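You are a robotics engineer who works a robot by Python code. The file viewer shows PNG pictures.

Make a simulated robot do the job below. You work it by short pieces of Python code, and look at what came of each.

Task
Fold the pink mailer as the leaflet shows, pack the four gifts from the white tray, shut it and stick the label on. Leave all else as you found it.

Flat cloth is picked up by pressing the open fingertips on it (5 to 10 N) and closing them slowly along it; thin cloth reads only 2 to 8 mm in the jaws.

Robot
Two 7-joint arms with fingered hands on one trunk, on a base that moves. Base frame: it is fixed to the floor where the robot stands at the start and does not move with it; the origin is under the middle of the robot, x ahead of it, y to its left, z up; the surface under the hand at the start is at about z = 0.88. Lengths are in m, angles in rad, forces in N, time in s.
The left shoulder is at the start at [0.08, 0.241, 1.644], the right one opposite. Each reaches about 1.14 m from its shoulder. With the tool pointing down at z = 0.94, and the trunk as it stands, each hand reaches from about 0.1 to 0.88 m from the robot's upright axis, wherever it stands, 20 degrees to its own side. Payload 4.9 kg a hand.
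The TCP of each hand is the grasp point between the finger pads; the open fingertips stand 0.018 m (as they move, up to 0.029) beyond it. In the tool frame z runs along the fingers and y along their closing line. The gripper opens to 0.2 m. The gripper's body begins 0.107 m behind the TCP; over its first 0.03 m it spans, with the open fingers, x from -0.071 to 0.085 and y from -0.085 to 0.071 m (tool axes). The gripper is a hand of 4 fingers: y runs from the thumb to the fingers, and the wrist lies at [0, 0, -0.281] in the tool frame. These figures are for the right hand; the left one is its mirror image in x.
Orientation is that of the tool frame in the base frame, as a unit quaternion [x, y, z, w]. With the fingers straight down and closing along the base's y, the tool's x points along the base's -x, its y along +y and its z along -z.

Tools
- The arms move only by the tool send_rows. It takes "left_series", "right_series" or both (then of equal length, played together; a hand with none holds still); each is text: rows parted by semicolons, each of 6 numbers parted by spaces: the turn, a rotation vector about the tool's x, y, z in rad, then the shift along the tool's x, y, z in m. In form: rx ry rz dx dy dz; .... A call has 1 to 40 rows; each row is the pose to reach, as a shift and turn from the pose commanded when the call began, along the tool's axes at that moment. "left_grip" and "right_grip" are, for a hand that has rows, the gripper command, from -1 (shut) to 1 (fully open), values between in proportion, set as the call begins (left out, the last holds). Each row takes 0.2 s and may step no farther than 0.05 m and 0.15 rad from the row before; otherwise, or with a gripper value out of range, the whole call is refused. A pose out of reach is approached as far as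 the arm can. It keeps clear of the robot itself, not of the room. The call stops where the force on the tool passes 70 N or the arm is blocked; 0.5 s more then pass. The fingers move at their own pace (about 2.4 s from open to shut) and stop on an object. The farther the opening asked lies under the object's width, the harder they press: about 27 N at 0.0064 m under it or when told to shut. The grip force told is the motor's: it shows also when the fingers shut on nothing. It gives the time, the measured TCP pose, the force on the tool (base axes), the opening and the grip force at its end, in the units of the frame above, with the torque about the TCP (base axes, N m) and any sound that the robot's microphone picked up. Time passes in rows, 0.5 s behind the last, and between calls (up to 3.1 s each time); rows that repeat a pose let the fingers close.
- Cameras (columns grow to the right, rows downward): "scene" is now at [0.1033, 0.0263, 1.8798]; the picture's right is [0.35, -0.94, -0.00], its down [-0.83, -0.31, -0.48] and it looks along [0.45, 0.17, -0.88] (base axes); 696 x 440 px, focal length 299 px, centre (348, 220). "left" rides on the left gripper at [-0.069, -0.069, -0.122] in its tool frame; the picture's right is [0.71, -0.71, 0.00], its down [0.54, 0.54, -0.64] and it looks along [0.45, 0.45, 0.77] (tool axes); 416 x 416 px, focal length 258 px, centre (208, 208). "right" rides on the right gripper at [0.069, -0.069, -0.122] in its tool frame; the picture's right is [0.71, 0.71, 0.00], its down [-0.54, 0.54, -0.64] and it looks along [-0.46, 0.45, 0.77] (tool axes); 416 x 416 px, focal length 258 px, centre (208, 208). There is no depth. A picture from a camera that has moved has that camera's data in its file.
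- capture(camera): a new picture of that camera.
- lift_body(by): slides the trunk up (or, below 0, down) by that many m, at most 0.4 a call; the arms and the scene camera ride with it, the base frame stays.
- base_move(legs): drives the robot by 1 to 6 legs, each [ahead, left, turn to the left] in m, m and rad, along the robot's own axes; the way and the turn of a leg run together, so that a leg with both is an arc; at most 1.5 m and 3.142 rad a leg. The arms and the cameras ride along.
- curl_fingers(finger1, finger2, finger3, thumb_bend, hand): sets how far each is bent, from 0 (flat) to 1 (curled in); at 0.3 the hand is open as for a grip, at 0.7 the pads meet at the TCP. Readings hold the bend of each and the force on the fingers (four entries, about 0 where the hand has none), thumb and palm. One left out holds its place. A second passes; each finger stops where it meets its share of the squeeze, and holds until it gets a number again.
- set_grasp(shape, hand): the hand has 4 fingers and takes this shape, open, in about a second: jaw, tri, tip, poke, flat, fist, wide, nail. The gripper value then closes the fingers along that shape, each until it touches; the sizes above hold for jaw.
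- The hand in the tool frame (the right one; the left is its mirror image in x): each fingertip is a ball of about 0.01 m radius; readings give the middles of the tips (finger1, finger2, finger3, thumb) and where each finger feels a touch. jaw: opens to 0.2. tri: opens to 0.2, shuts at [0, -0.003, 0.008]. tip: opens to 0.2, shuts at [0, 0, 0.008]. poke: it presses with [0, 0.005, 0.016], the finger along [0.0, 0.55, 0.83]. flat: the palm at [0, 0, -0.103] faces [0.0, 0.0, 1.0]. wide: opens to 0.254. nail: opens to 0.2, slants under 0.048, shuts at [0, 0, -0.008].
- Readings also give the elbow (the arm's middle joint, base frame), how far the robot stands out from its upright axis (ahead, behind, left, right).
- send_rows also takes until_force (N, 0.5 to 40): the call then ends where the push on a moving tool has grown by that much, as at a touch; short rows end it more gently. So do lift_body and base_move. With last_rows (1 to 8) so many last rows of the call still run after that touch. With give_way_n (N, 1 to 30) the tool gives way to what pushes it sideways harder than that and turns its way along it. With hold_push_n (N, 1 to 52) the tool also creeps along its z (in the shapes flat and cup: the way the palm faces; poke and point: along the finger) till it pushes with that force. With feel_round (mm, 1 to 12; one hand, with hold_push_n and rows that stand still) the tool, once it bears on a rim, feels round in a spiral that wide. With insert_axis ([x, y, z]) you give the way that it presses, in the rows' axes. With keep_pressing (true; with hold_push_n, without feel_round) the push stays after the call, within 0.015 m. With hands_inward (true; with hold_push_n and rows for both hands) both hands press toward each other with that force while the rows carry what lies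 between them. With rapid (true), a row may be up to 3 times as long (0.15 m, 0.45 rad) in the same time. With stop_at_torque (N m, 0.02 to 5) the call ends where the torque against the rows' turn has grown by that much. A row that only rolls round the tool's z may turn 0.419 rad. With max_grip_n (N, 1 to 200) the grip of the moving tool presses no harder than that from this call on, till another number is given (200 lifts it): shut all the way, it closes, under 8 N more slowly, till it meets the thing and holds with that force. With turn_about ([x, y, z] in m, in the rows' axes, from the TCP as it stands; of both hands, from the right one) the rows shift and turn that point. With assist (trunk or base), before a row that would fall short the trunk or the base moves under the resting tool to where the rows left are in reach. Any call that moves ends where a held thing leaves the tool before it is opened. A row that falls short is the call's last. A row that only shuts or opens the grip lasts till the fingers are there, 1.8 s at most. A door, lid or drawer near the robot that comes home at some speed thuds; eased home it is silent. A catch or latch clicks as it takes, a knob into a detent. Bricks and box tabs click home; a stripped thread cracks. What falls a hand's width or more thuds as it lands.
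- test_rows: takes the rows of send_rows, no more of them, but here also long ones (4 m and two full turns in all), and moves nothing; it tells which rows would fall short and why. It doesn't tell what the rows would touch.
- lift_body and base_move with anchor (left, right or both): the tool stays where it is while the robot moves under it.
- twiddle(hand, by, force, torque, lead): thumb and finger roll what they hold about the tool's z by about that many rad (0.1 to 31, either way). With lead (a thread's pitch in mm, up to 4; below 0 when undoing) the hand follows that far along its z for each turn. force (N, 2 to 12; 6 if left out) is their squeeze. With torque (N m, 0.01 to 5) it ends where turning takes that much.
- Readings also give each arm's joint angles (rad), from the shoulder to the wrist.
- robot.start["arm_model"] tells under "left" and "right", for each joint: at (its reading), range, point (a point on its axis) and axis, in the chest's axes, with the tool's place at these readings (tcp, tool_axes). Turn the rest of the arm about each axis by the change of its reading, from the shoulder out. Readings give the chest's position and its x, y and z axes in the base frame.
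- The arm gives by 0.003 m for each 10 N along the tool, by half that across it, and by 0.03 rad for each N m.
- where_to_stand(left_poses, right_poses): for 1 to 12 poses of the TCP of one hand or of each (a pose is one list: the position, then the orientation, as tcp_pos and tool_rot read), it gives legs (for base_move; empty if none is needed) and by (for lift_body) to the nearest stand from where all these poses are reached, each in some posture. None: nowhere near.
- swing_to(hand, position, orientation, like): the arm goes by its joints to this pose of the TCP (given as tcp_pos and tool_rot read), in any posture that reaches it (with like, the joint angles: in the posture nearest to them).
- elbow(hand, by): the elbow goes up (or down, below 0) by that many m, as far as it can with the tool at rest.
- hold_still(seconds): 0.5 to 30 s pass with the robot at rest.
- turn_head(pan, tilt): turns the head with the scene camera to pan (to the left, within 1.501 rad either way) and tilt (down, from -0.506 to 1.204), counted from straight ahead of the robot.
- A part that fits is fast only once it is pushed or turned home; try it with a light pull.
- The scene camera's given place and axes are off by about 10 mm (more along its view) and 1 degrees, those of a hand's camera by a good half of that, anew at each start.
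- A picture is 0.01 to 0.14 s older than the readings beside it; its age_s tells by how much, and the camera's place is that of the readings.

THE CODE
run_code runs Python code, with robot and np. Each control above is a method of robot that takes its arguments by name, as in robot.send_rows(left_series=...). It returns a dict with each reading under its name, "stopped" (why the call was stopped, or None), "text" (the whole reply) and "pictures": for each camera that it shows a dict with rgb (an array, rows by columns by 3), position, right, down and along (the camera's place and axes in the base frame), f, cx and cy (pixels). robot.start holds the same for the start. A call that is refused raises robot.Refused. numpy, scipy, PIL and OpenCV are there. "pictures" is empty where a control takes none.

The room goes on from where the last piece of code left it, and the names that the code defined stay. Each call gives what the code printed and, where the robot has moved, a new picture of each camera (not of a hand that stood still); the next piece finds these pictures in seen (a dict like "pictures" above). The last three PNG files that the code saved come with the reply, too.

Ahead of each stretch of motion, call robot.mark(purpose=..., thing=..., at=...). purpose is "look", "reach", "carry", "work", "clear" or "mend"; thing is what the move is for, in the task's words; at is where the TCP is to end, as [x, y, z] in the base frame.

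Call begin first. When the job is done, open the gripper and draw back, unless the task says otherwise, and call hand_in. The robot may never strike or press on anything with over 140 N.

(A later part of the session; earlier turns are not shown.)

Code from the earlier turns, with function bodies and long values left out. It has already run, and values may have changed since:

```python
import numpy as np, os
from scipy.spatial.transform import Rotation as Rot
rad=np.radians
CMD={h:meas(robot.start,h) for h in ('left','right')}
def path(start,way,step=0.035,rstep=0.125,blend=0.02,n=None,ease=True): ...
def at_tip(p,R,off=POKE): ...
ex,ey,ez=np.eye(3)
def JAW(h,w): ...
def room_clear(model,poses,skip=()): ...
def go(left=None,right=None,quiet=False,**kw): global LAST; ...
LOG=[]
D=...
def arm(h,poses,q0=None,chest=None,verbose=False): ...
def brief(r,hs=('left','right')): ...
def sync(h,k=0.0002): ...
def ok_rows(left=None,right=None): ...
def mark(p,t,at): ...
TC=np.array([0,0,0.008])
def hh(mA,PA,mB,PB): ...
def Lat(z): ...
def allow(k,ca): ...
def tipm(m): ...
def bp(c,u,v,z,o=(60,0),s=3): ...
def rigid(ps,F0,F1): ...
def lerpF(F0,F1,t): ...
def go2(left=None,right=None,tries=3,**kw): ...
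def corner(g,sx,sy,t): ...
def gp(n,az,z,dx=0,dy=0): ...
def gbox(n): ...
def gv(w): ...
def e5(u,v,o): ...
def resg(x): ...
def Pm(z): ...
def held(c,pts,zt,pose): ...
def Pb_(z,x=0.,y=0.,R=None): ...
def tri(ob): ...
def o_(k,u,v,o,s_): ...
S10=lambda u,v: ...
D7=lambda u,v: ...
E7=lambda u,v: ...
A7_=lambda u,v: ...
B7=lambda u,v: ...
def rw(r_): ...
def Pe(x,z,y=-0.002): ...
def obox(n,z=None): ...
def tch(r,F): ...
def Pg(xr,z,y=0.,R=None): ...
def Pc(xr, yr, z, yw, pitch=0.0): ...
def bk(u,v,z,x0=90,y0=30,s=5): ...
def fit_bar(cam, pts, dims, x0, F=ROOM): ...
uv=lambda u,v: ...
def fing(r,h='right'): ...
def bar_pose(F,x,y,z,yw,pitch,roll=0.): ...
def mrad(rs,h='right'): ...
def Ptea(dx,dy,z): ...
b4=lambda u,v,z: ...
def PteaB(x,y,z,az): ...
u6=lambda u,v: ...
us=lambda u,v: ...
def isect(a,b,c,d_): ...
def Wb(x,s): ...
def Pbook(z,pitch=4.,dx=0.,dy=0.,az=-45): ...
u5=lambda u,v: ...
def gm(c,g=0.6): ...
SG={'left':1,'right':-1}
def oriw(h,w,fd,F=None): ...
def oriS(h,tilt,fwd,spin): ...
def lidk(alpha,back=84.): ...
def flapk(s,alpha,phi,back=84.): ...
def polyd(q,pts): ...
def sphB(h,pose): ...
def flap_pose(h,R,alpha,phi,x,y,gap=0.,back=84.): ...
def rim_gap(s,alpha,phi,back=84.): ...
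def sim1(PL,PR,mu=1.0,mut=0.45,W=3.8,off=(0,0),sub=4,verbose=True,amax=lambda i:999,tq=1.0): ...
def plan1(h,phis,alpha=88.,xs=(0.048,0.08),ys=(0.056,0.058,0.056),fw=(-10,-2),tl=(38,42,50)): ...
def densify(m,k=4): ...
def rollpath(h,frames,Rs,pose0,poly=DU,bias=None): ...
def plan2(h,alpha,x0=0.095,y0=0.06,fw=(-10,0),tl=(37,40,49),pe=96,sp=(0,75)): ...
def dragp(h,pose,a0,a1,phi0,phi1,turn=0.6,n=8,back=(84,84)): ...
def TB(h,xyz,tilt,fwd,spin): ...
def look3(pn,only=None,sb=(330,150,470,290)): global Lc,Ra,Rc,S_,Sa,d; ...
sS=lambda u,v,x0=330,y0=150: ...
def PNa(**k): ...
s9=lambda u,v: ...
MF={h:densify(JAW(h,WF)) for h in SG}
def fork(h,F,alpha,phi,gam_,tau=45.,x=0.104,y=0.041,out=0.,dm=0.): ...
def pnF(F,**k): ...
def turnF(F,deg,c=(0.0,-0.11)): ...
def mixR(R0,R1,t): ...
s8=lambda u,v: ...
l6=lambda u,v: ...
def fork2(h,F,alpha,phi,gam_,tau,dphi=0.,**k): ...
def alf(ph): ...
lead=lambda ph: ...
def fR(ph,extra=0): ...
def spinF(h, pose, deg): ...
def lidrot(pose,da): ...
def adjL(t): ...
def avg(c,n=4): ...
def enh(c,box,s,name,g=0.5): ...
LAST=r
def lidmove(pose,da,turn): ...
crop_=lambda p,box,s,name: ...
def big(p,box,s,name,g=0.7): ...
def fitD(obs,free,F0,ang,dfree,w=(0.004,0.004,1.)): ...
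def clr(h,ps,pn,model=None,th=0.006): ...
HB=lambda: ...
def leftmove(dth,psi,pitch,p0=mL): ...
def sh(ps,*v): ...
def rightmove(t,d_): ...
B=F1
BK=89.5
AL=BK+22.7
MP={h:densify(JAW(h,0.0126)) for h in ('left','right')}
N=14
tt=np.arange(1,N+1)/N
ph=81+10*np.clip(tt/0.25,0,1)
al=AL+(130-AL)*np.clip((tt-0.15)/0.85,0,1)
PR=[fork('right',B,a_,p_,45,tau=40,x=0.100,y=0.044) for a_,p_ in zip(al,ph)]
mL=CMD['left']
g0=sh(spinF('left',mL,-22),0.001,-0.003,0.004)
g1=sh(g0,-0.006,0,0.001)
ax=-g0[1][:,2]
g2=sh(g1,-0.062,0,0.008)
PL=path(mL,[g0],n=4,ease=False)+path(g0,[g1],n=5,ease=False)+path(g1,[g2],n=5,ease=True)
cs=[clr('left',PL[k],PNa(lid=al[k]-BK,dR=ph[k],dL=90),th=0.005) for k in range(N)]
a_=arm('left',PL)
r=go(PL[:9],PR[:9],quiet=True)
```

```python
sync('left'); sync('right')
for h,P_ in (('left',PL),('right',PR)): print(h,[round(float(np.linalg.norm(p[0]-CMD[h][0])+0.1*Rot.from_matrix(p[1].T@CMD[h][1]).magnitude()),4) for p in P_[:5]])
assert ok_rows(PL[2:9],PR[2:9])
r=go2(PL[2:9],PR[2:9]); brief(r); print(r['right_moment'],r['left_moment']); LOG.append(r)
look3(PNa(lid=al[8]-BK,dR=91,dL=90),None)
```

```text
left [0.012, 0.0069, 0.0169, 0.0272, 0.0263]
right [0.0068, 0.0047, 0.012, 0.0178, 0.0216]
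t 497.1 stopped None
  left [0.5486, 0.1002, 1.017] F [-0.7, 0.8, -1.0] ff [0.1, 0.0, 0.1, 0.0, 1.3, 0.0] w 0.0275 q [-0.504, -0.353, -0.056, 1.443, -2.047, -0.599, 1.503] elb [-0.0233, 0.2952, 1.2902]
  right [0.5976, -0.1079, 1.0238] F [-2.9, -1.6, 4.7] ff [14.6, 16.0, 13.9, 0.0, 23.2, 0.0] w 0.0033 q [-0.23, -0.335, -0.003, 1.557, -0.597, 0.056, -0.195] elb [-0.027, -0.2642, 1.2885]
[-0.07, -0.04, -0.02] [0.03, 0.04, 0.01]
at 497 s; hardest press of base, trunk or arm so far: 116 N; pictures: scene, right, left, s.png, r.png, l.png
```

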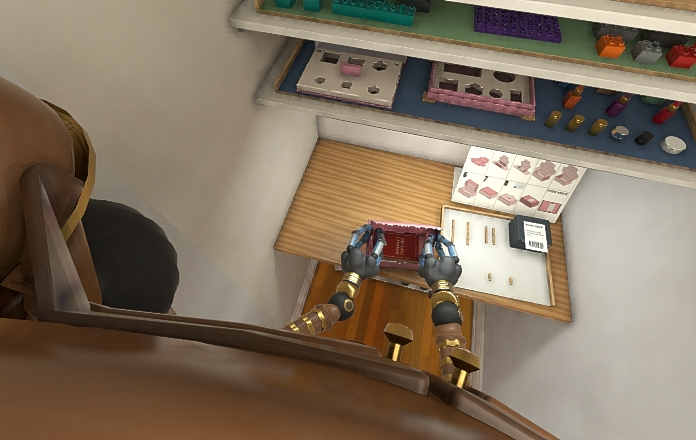

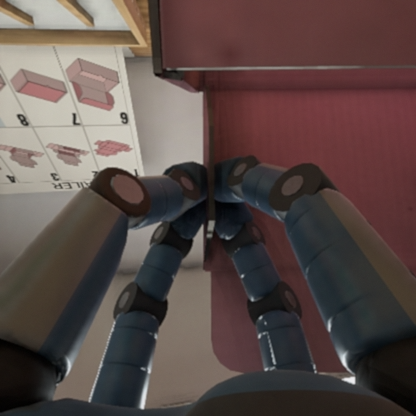

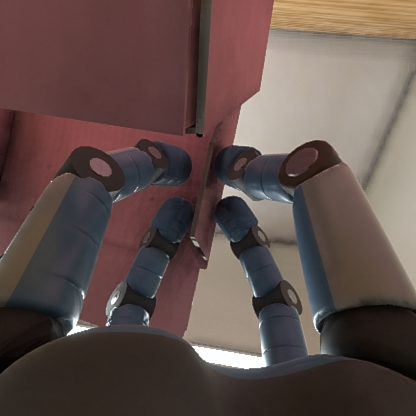

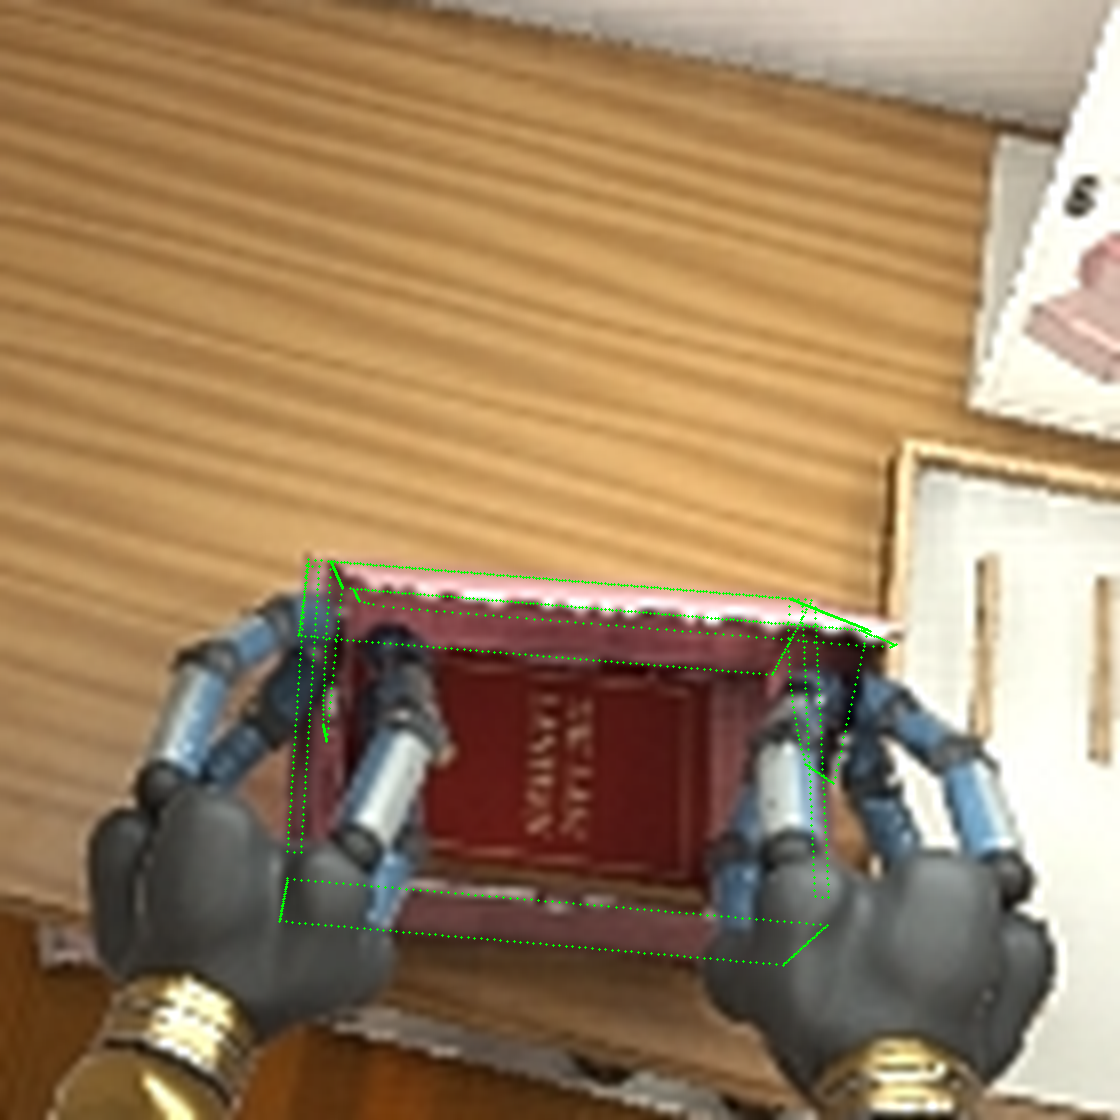

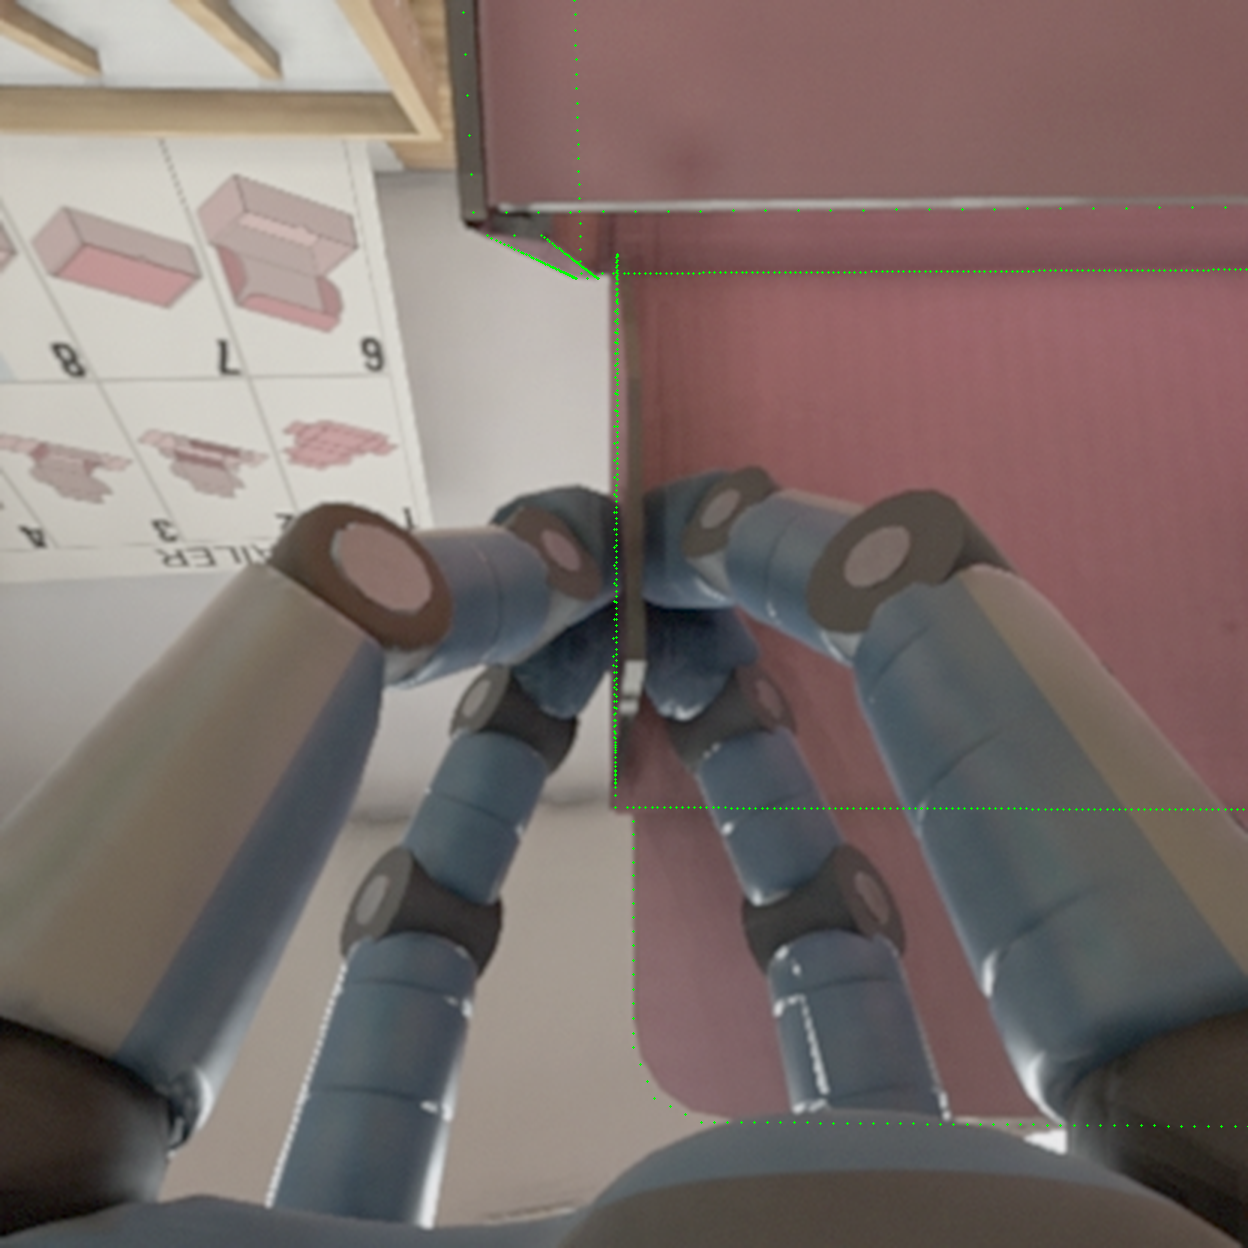

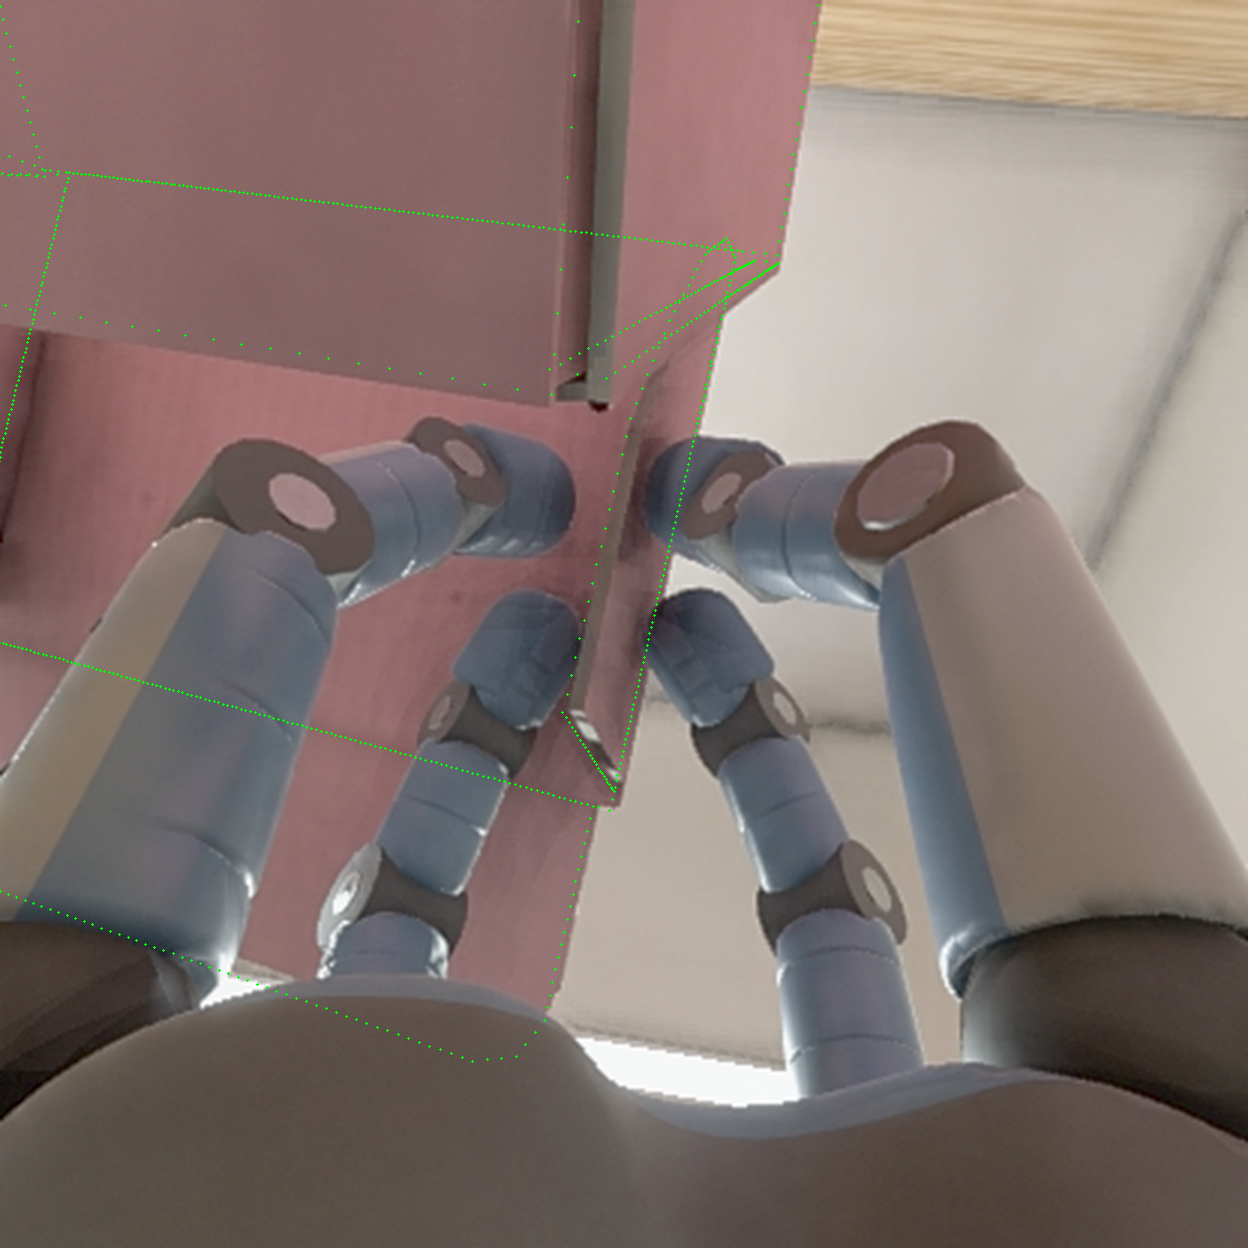

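```python
def tuckk(alpha,phi):
    Hh,u,n=lidk(alpha); _,t,ni=lidk(alpha+phi); return Hh+D['lid']*u,t,ni
def pinchT(h,alpha,phi,beta,y=0.052,Y=0.06,dn=0.,F=None):
    F=F or B; Cc,t,ni=tuckk(alpha,phi); b=rad(beta); w=np.cos(b)*t+np.sin(b)*ni; dw=-np.sin(b)*t+np.cos(b)*ni
    R=oriw(h,w,dw-SG[h]*ey,F); return at_tip(F.w(*(Cc+t*y+ey*Y+ni*dn)),R,TC)
AL=126.
p0=pinchT('left',AL,0,12); print((B.R.T@p0[1]).round(2),'\n',(B.R.T@CMD['left'][1]).round(2))
MO={h:densify(JAW(h,0.045)) for h in ('left','right')}; MP={h:densify(JAW(h,0.006)) for h in ('left','right')}
PRd=[fork('right',B,a_,91,45,tau=40,x=0.100,y=0.044) for a_ in np.linspace(122.5,127.5,5)[1:]]
for ph_,be in ((0,12),(10,22),(20,25),(30,22),(45,15),(60,5),(72,-3),(80,-8)):
    ps=pinchT('left',AL,ph_,be); pn=PNa(lid=AL-BK,tuck=ph_,dR=91,dL=87)
    print(ph_,'pitch',180-AL-ph_-be,B.b(ps[0]).round(3),{k:v for k,v in clr('left',ps,pn,MP['left'],th=0.012).items() if not(k[0]=='tuck' and k[1][2]=='d')},'R:',{k:v for k,v in clr('right',PRd[-1],pn,MP['right'],th=0.012).items() if k[0]=='tuck'},hh(MP['left'],[ps],MP['right'],PRd[-1:])[:3],room_clear(MP['left'],[ps]))
print(arm('left',path(CMD['left'],[p0])+[pinchT('left',AL,a,b) for a,b in ((10,22),(20,25),(30,22),(45,15),(60,5),(72,-3))],verbose=True))
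```

```text
[[ 0.47  0.47  0.74]
 [ 0.71 -0.71  0.  ]
 [ 0.53  0.53 -0.67]] 
 [[ 0.33 -0.08  0.94]
 [ 0.7  -0.65 -0.3 ]
 [ 0.64  0.76 -0.16]]
0 pitch 42.0 [-0.048  0.06   0.247] {('tuck', 'f2m'): 0.0068, ('tuck', 'f3m'): 0.0068} R: {} (0.09, 'f1p', 'kn') {}
10 pitch 22.0 [-0.056  0.06   0.239] {('tuck', 'f2m'): 0.0034, ('tuck', 'f3m'): 0.0034} R: {} (0.068, 'kn', 'kn') {}
20 pitch 9.0 [-0.062  0.06   0.23 ] {('tuck', 'f2m'): 0.0024, ('tuck', 'f3m'): 0.0024} R: {} (0.052, 'kn', 'body') {}
30 pitch 2.0 [-0.067  0.06   0.221] {('tuck', 'f2m'): 0.0034, ('tuck', 'f3m'): 0.0034} R: {} (0.042, 'body', 'body') {}
45 pitch -6.0 [-0.071  0.06   0.207] {('tuck', 'f2m'): 0.0058, ('tuck', 'f3m'): 0.0058} R: {} (0.035, 'body', 'body') {}
60 pitch -11.0 [-0.071  0.06   0.193] {('tuck', 'f2m'): 0.0093, ('tuck', 'f3m'): 0.0093} R: {('tuck', 'f2m'): 0.0074, ('tuck', 'f2p'): -0.0001} (0.033, 'body', 'body') {}
72 pitch -15.0 [-0.069  0.06   0.182] {('tuck', 'thm'): 0.0099, ('tuck', 'f1m'): 0.0099, ('tuck', 'f2m'): 0.0117, ('tuck', 'f3m'): 0.0117} R: {('tuck', 'f2m'): -0.0052, ('tuck', 'f2p'): -0.0111} (0.033, 'body', 'body') {}
80 pitch -18.0 [-0.066  0.06   0.175] {('tuck', 'thm'): 0.0082, ('tuck', 'f1m'): 0.0082} R: {('tuck', 'f2m'): -0.0139, ('tuck', 'f2p'): -0.0122} (0.032, 'body', 'body') {}
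0 [-0.43 -0.36 -0.11  1.5  -1.92 -0.56  1.36] [-0.033  0.287  1.292]
1 [-0.35 -0.38 -0.19  1.63 -1.57 -0.56  0.98] [-0.047  0.278  1.295]
2 [-0.35 -0.38 -0.23  1.74 -1.26 -0.66  0.67] [-0.047  0.277  1.295]
3 [-0.36 -0.36 -0.26  1.83 -1.05 -0.81  0.46] [-0.04   0.273  1.293]
4 [-0.36 -0.33 -0.3   1.91 -0.91 -0.98  0.33] [-0.026  0.266  1.289]
5 [-0.35 -0.27 -0.34  1.96 -0.81 -1.17  0.24] [-0.005  0.256  1.284]
6 [-0.34 -0.24 -0.36  1.98 -0.77 -1.27  0.21] [0.007 0.25  1.281]
7 [-0.45 -0.3  -0.36  1.8  -1.26 -1.09  0.63] [-0.014  0.269  1.286]
8 [-0.52 -0.28 -0.34  1.62 -1.59 -1.13  0.95] [-0.003  0.271  1.284]
9 [-0.55 -0.24 -0.34  1.48 -1.74 -1.2   1.12] [0.011 0.266 1.281]
10 [-0.58 -0.18 -0.34  1.28 -1.89 -1.31  1.29] [0.035 0.252 1.278]
11 [-0.6  -0.12 -0.36  1.12 -1.95 -1.41  1.41] [0.059 0.236 1.276]
12 [-0.61 -0.05 -0.37  0.95 -1.98 -1.5   1.5 ] [0.084 0.218 1.276]
{'margin': (0.51, 6, 12), 'err': np.float64(0.0001), 'wall': np.float64(0.052), 'furn': np.float64(0.203), 'q': array([-0.61, -0.05, -0.37,  0.95, -1.98, -1.5 ,  1.5 ])}
at 497 s; hardest press of base, trunk or arm so far: 116 N; pictures: none, as the robot has not moved
```

```python
pre=pinchT('left',AL,0,12,y=0.052+0.042)
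g2=sh(CMD['left'],-0.062,0,0.008)
via=(B.w(-0.115,0.078,0.215),mixR(g2[1],pre[1],0.6))
via2=(B.w(-0.095,0.064,0.272),mixR(g2[1],pre[1],0.95))
PL=path(CMD['left'],[g2,via,via2,pre],step=0.026,rstep=0.11,blend=0.02)
PRx=[CMD['right']]+PRd
aa=[122.5-1.5]+list(np.linspace(122.5,127.5,5)[1:]-1.5)
for k,ps in enumerate(PL):
    pn=PNa(lid=aa[min(k,4)]-BK,dR=91,dL=89); print(k,B.b(ps[0]).round(3),clr('left',ps,pn,th=0.014))
a_=arm('left',PL); print(a_,arm('right',PRd),hh(MF['left'],PL,MP['right'],PRx),room_clear(MF['left'],PL),ok_rows(PL,PRx))
print(clr('right',PRd[-1],PNa(lid=AL-BK,dR=91),MP['right'],th=0.012))
```

```text
0 [-0.027  0.106  0.137] {('dL', 'f3d'): 0.0006, ('dL', 'f2d'): 0.0083, ('dL', 'f1d'): 0.0099, ('dL', 'thd'): -0.001}
1 [-0.053  0.106  0.141] {('dL', 'f3d'): 0.0003, ('dL', 'f2d'): 0.0106, ('dL', 'thd'): 0.0033}
2 [-0.077  0.104  0.149] {}
3 [-0.09   0.096  0.168] {}
4 [-0.101  0.088  0.189] {}
5 [-0.111  0.08   0.209] {}
6 [-0.109  0.073  0.233] {}
7 [-0.1    0.068  0.257] {}
8 [-0.084  0.062  0.276] {}
9 [-0.073  0.06   0.281] {('tuck', 'f1d'): 0.013, ('tuck', 'thd'): 0.013}
{'margin': (0.49, 4, 9), 'err': np.float64(0.0001), 'wall': np.float64(0.034), 'furn': np.float64(0.22), 'q': array([-0.19, -0.29, -0.52,  2.08, -0.81, -1.31,  0.15])} {'margin': (0.83, 2, 2), 'err': np.float64(0.0), 'wall': np.float64(0.384), 'furn': np.float64(0.204), 'q': array([ 0.01, -0.32, -0.14,  1.45, -0.54,  0.24, -0.32])} (0.073, 'f1p', 'body', 5) {} True
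{('dR', 'f3d'): -0.0026, ('dR', 'f2m'): 0.0108, ('dR', 'f2d'): -0.0027, ('dR', 'f3m'): 0.0109, ('dR', 'f1d'): -0.0027, ('dR', 'thd'): -0.0026}
at 497 s; hardest press of base, trunk or arm so far: 116 N; pictures: scene
```

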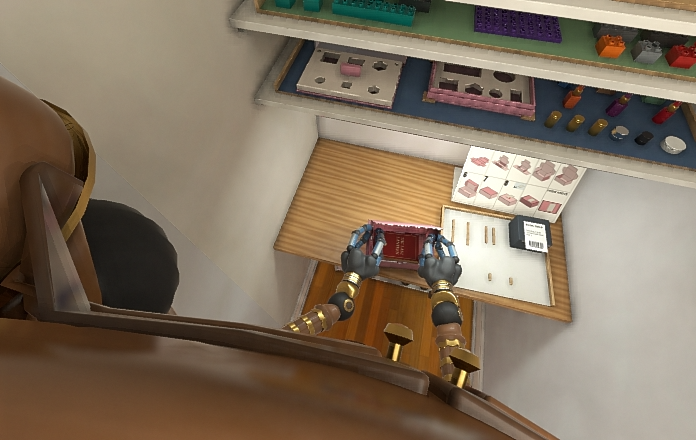

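```python
assert a_['wall']>0.02
mark('reach','tuck flap of the pink mailer',PL[-1][0])
r=go2(PL,PRx); brief(r); print(r.get('right_mean force'),r['right_moment']); LOG.append(r)
look3(PNa(lid=AL-BK,dR=92,dL=87),None)
```

```text
t 500.3 stopped None
  left [0.5034, 0.0397, 1.1618] F [0.2, 0.9, -0.3] ff [0.0, 0.0, 0.0, 0.0, 0.0, 0.1] w 0.0266 q [-0.045, -0.319, -0.63, 2.087, -0.833, -1.279, 0.108] elb [-0.0297, 0.2227, 1.2886]
  right [0.5928, -0.1094, 1.0152] F [-2.5, -0.6, 3.4] ff [14.6, 17.2, 13.8, 0.1, 24.2, 0.0] w 0.003 q [0.005, -0.328, -0.134, 1.461, -0.559, 0.248, -0.309] elb [-0.0256, -0.2363, 1.2868]
None [-0.09, 0.0, 0.02]
at 500 s; hardest press of base, trunk or arm so far: 116 N; pictures: scene, right, left, s.png, r.png, l.png
```

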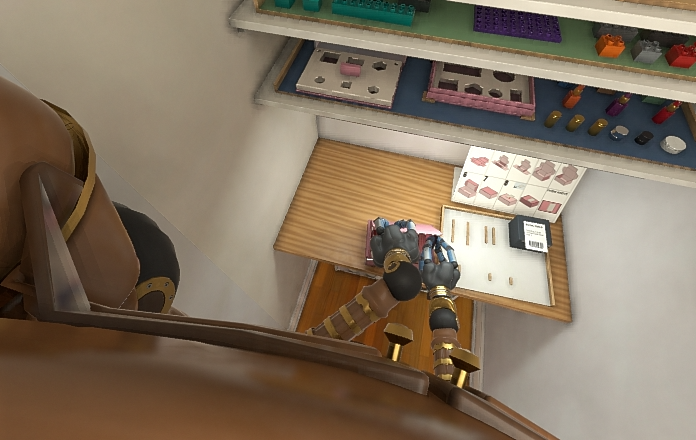

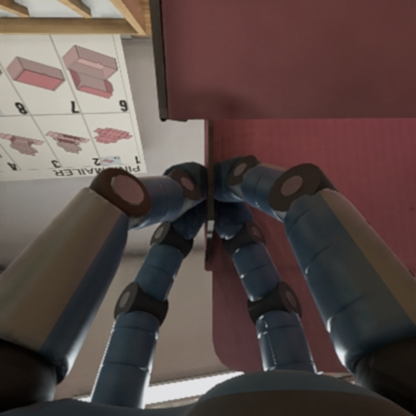

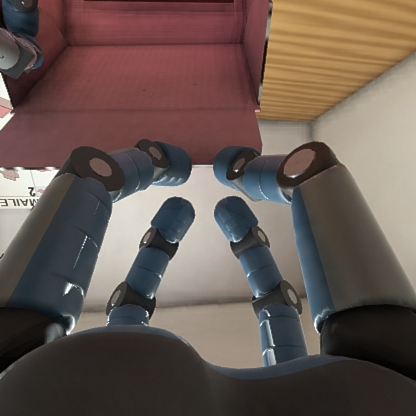

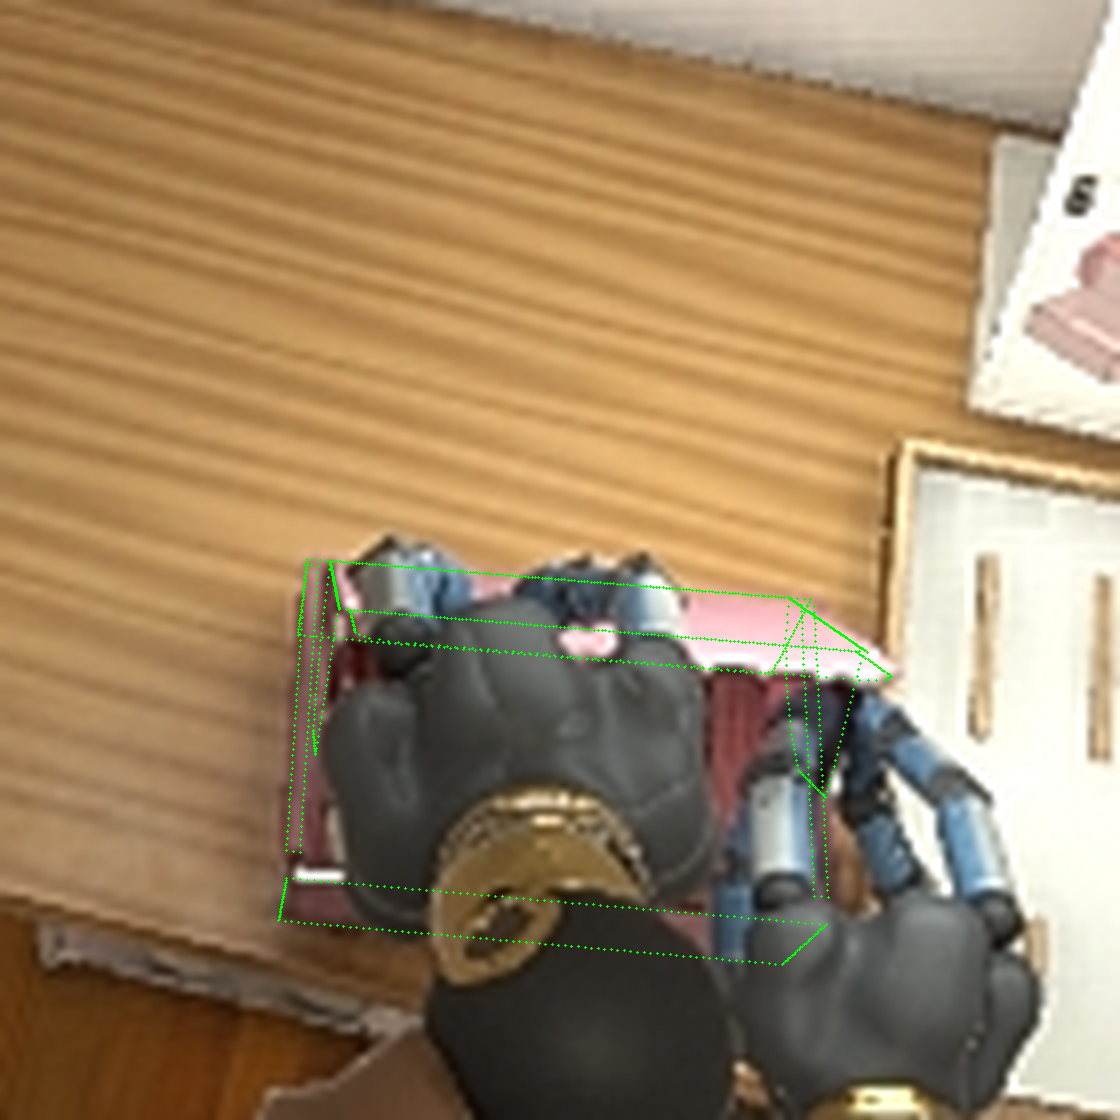

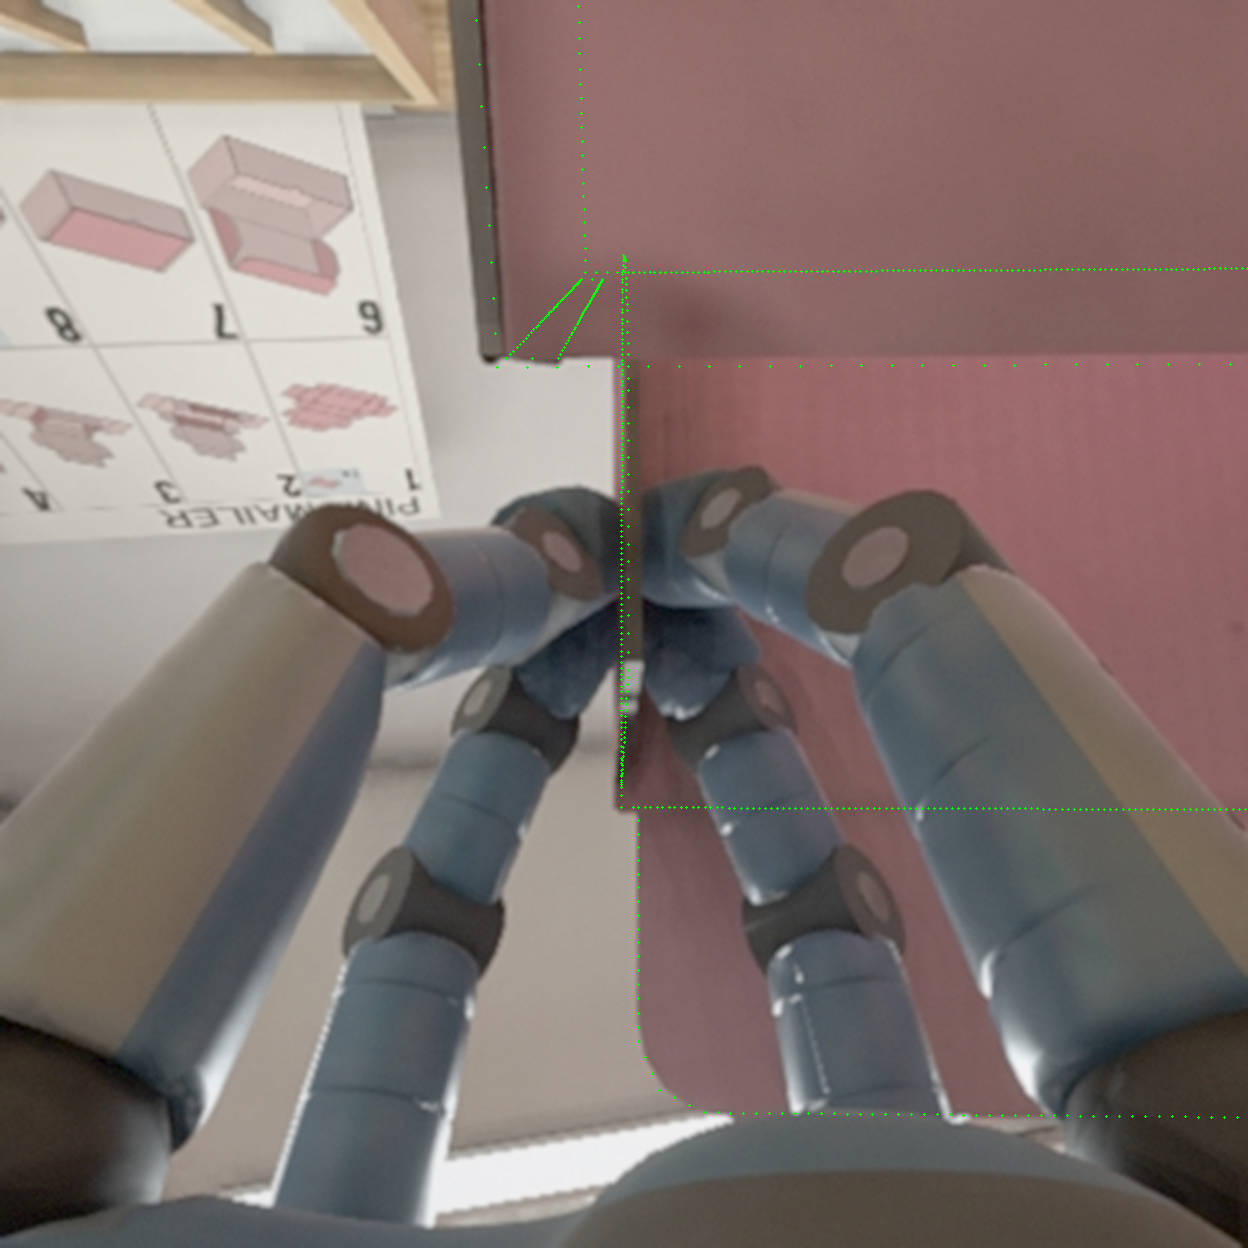

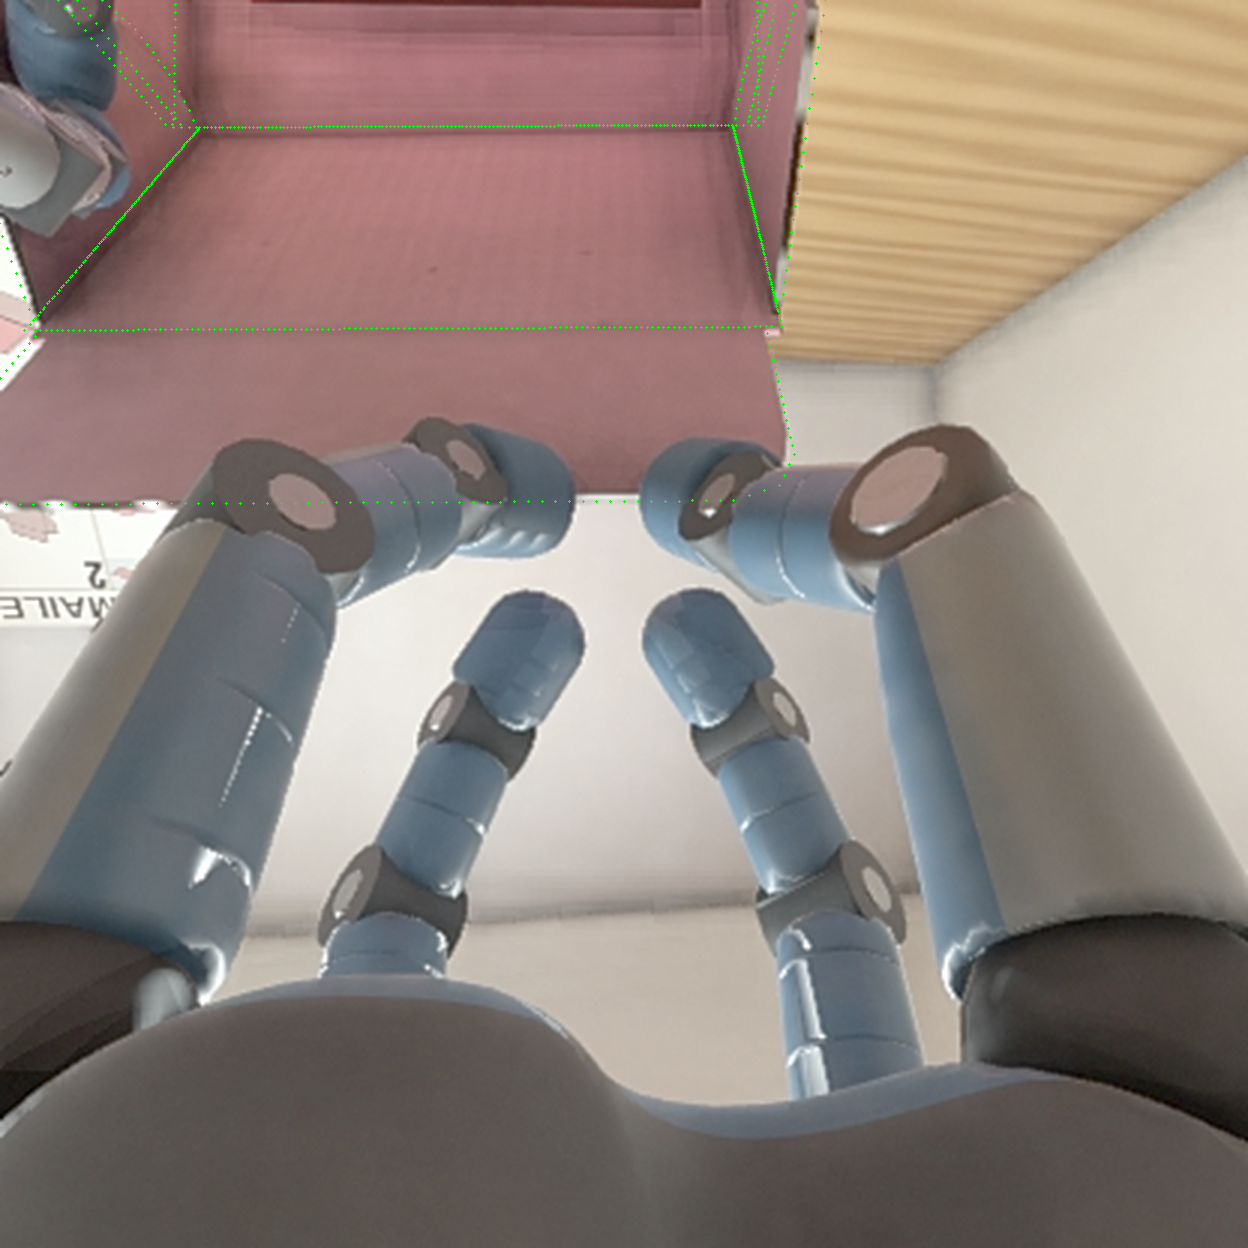

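```python
tg=pinchT('left',AL,0,12,dn=-0.001)
PL=path(CMD['left'],[tg],step=0.012)
cs=[clr('left',ps,PNa(lid=AL-BK,tuck=-1,dR=92,dL=88),th=0.006) for ps in PL]; print(cs)
assert all(v>0.002 for c in cs for v in c.values())
mark('reach','tuck flap of the pink mailer',PL[-1][0])
r=go(PL,None,quiet=True); brief(r)
if not r['stopped'] and max(r['left_finger forces'])<2:
    r=go([PL[-1]]*4,None,quiet=True,left_grip=-1,max_grip_n=14); brief(r); print(r['left_mean force'],r['left_moment'],r['right_mean force'],r.get('left_touch'),r['left_fingertips'])
LOG.append(r)
look3(PNa(lid=AL-BK,dR=92,dL=88),None)
```

```text
[{}, {('tuck', 'f1d'): 0.0059, ('tuck', 'thd'): 0.0059}, {('tuck', 'f3d'): 0.0042, ('tuck', 'f2d'): 0.0042, ('tuck', 'f1d'): 0.0053, ('tuck', 'thd'): 0.0053}, {('tuck', 'f3d'): 0.0046, ('tuck', 'f2d'): 0.0046, ('tuck', 'f1d'): 0.0049, ('tuck', 'thd'): 0.0049}, {('tuck', 'f3d'): 0.0048, ('tuck', 'f2d'): 0.0048, ('tuck', 'f1d'): 0.0046, ('tuck', 'thd'): 0.0046}]
t 501.8 stopped None
  left [0.5303, 0.048, 1.1294] F [-0.1, 0.2, -1.1] ff [0.1, 0.0, 0.1, 0.1, 0.1, 0.0] w 0.0266 q [-0.03, -0.286, -0.595, 1.991, -0.806, -1.206, 0.133] elb [-0.0172, 0.2206, 1.2869]
  right [0.5927, -0.1094, 1.0151] F [-2.1, -0.4, 3.3] ff [14.5, 16.7, 13.1, 0.0, 24.4, 0.1] w 0.0024 q [0.005, -0.328, -0.134, 1.463, -0.559, 0.248, -0.309] elb [-0.0255, -0.2337, 1.2853]
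t 504.1 stopped None
  left [0.5287, 0.0452, 1.129] F [1.4, -0.4, -1.0] ff [11.0, 15.4, 15.8, 0.0, 9.2, 0.0] w 0.0124 q [-0.03, -0.288, -0.595, 1.993, -0.803, -1.208, 0.131] elb [-0.0119, 0.2238, 1.2882]
  right [0.5934, -0.1106, 1.0158] F [-1.3, -0.5, 4.6] ff [15.3, 16.7, 13.1, 0.1, 25.2, 0.1] w 0.003 q [0.003, -0.328, -0.134, 1.463, -0.559, 0.248, -0.309] elb [-0.0253, -0.2353, 1.29]
[0.06, -0.19, -0.09] [-0.02, 0.1, 0.01] [-2.05, -0.6, 4.17] [[-0.0093, 0.0017, 0.0139], [-0.0008, 0.0055, 0.0073], [0.0047, -0.0012, 0.0072], [0.0043, -0.0098, 0.0073]] [[-0.0132, -0.0033, 0.0069], [-0.0014, 0.0098, 0.0081], [0.0107, -0.0005, 0.0076], [0.0002, -0.0153, 0.0059]]
at 504 s; hardest press of base, trunk or arm so far: 116 N; pictures: scene, left, s.png, r.png, l.png
```

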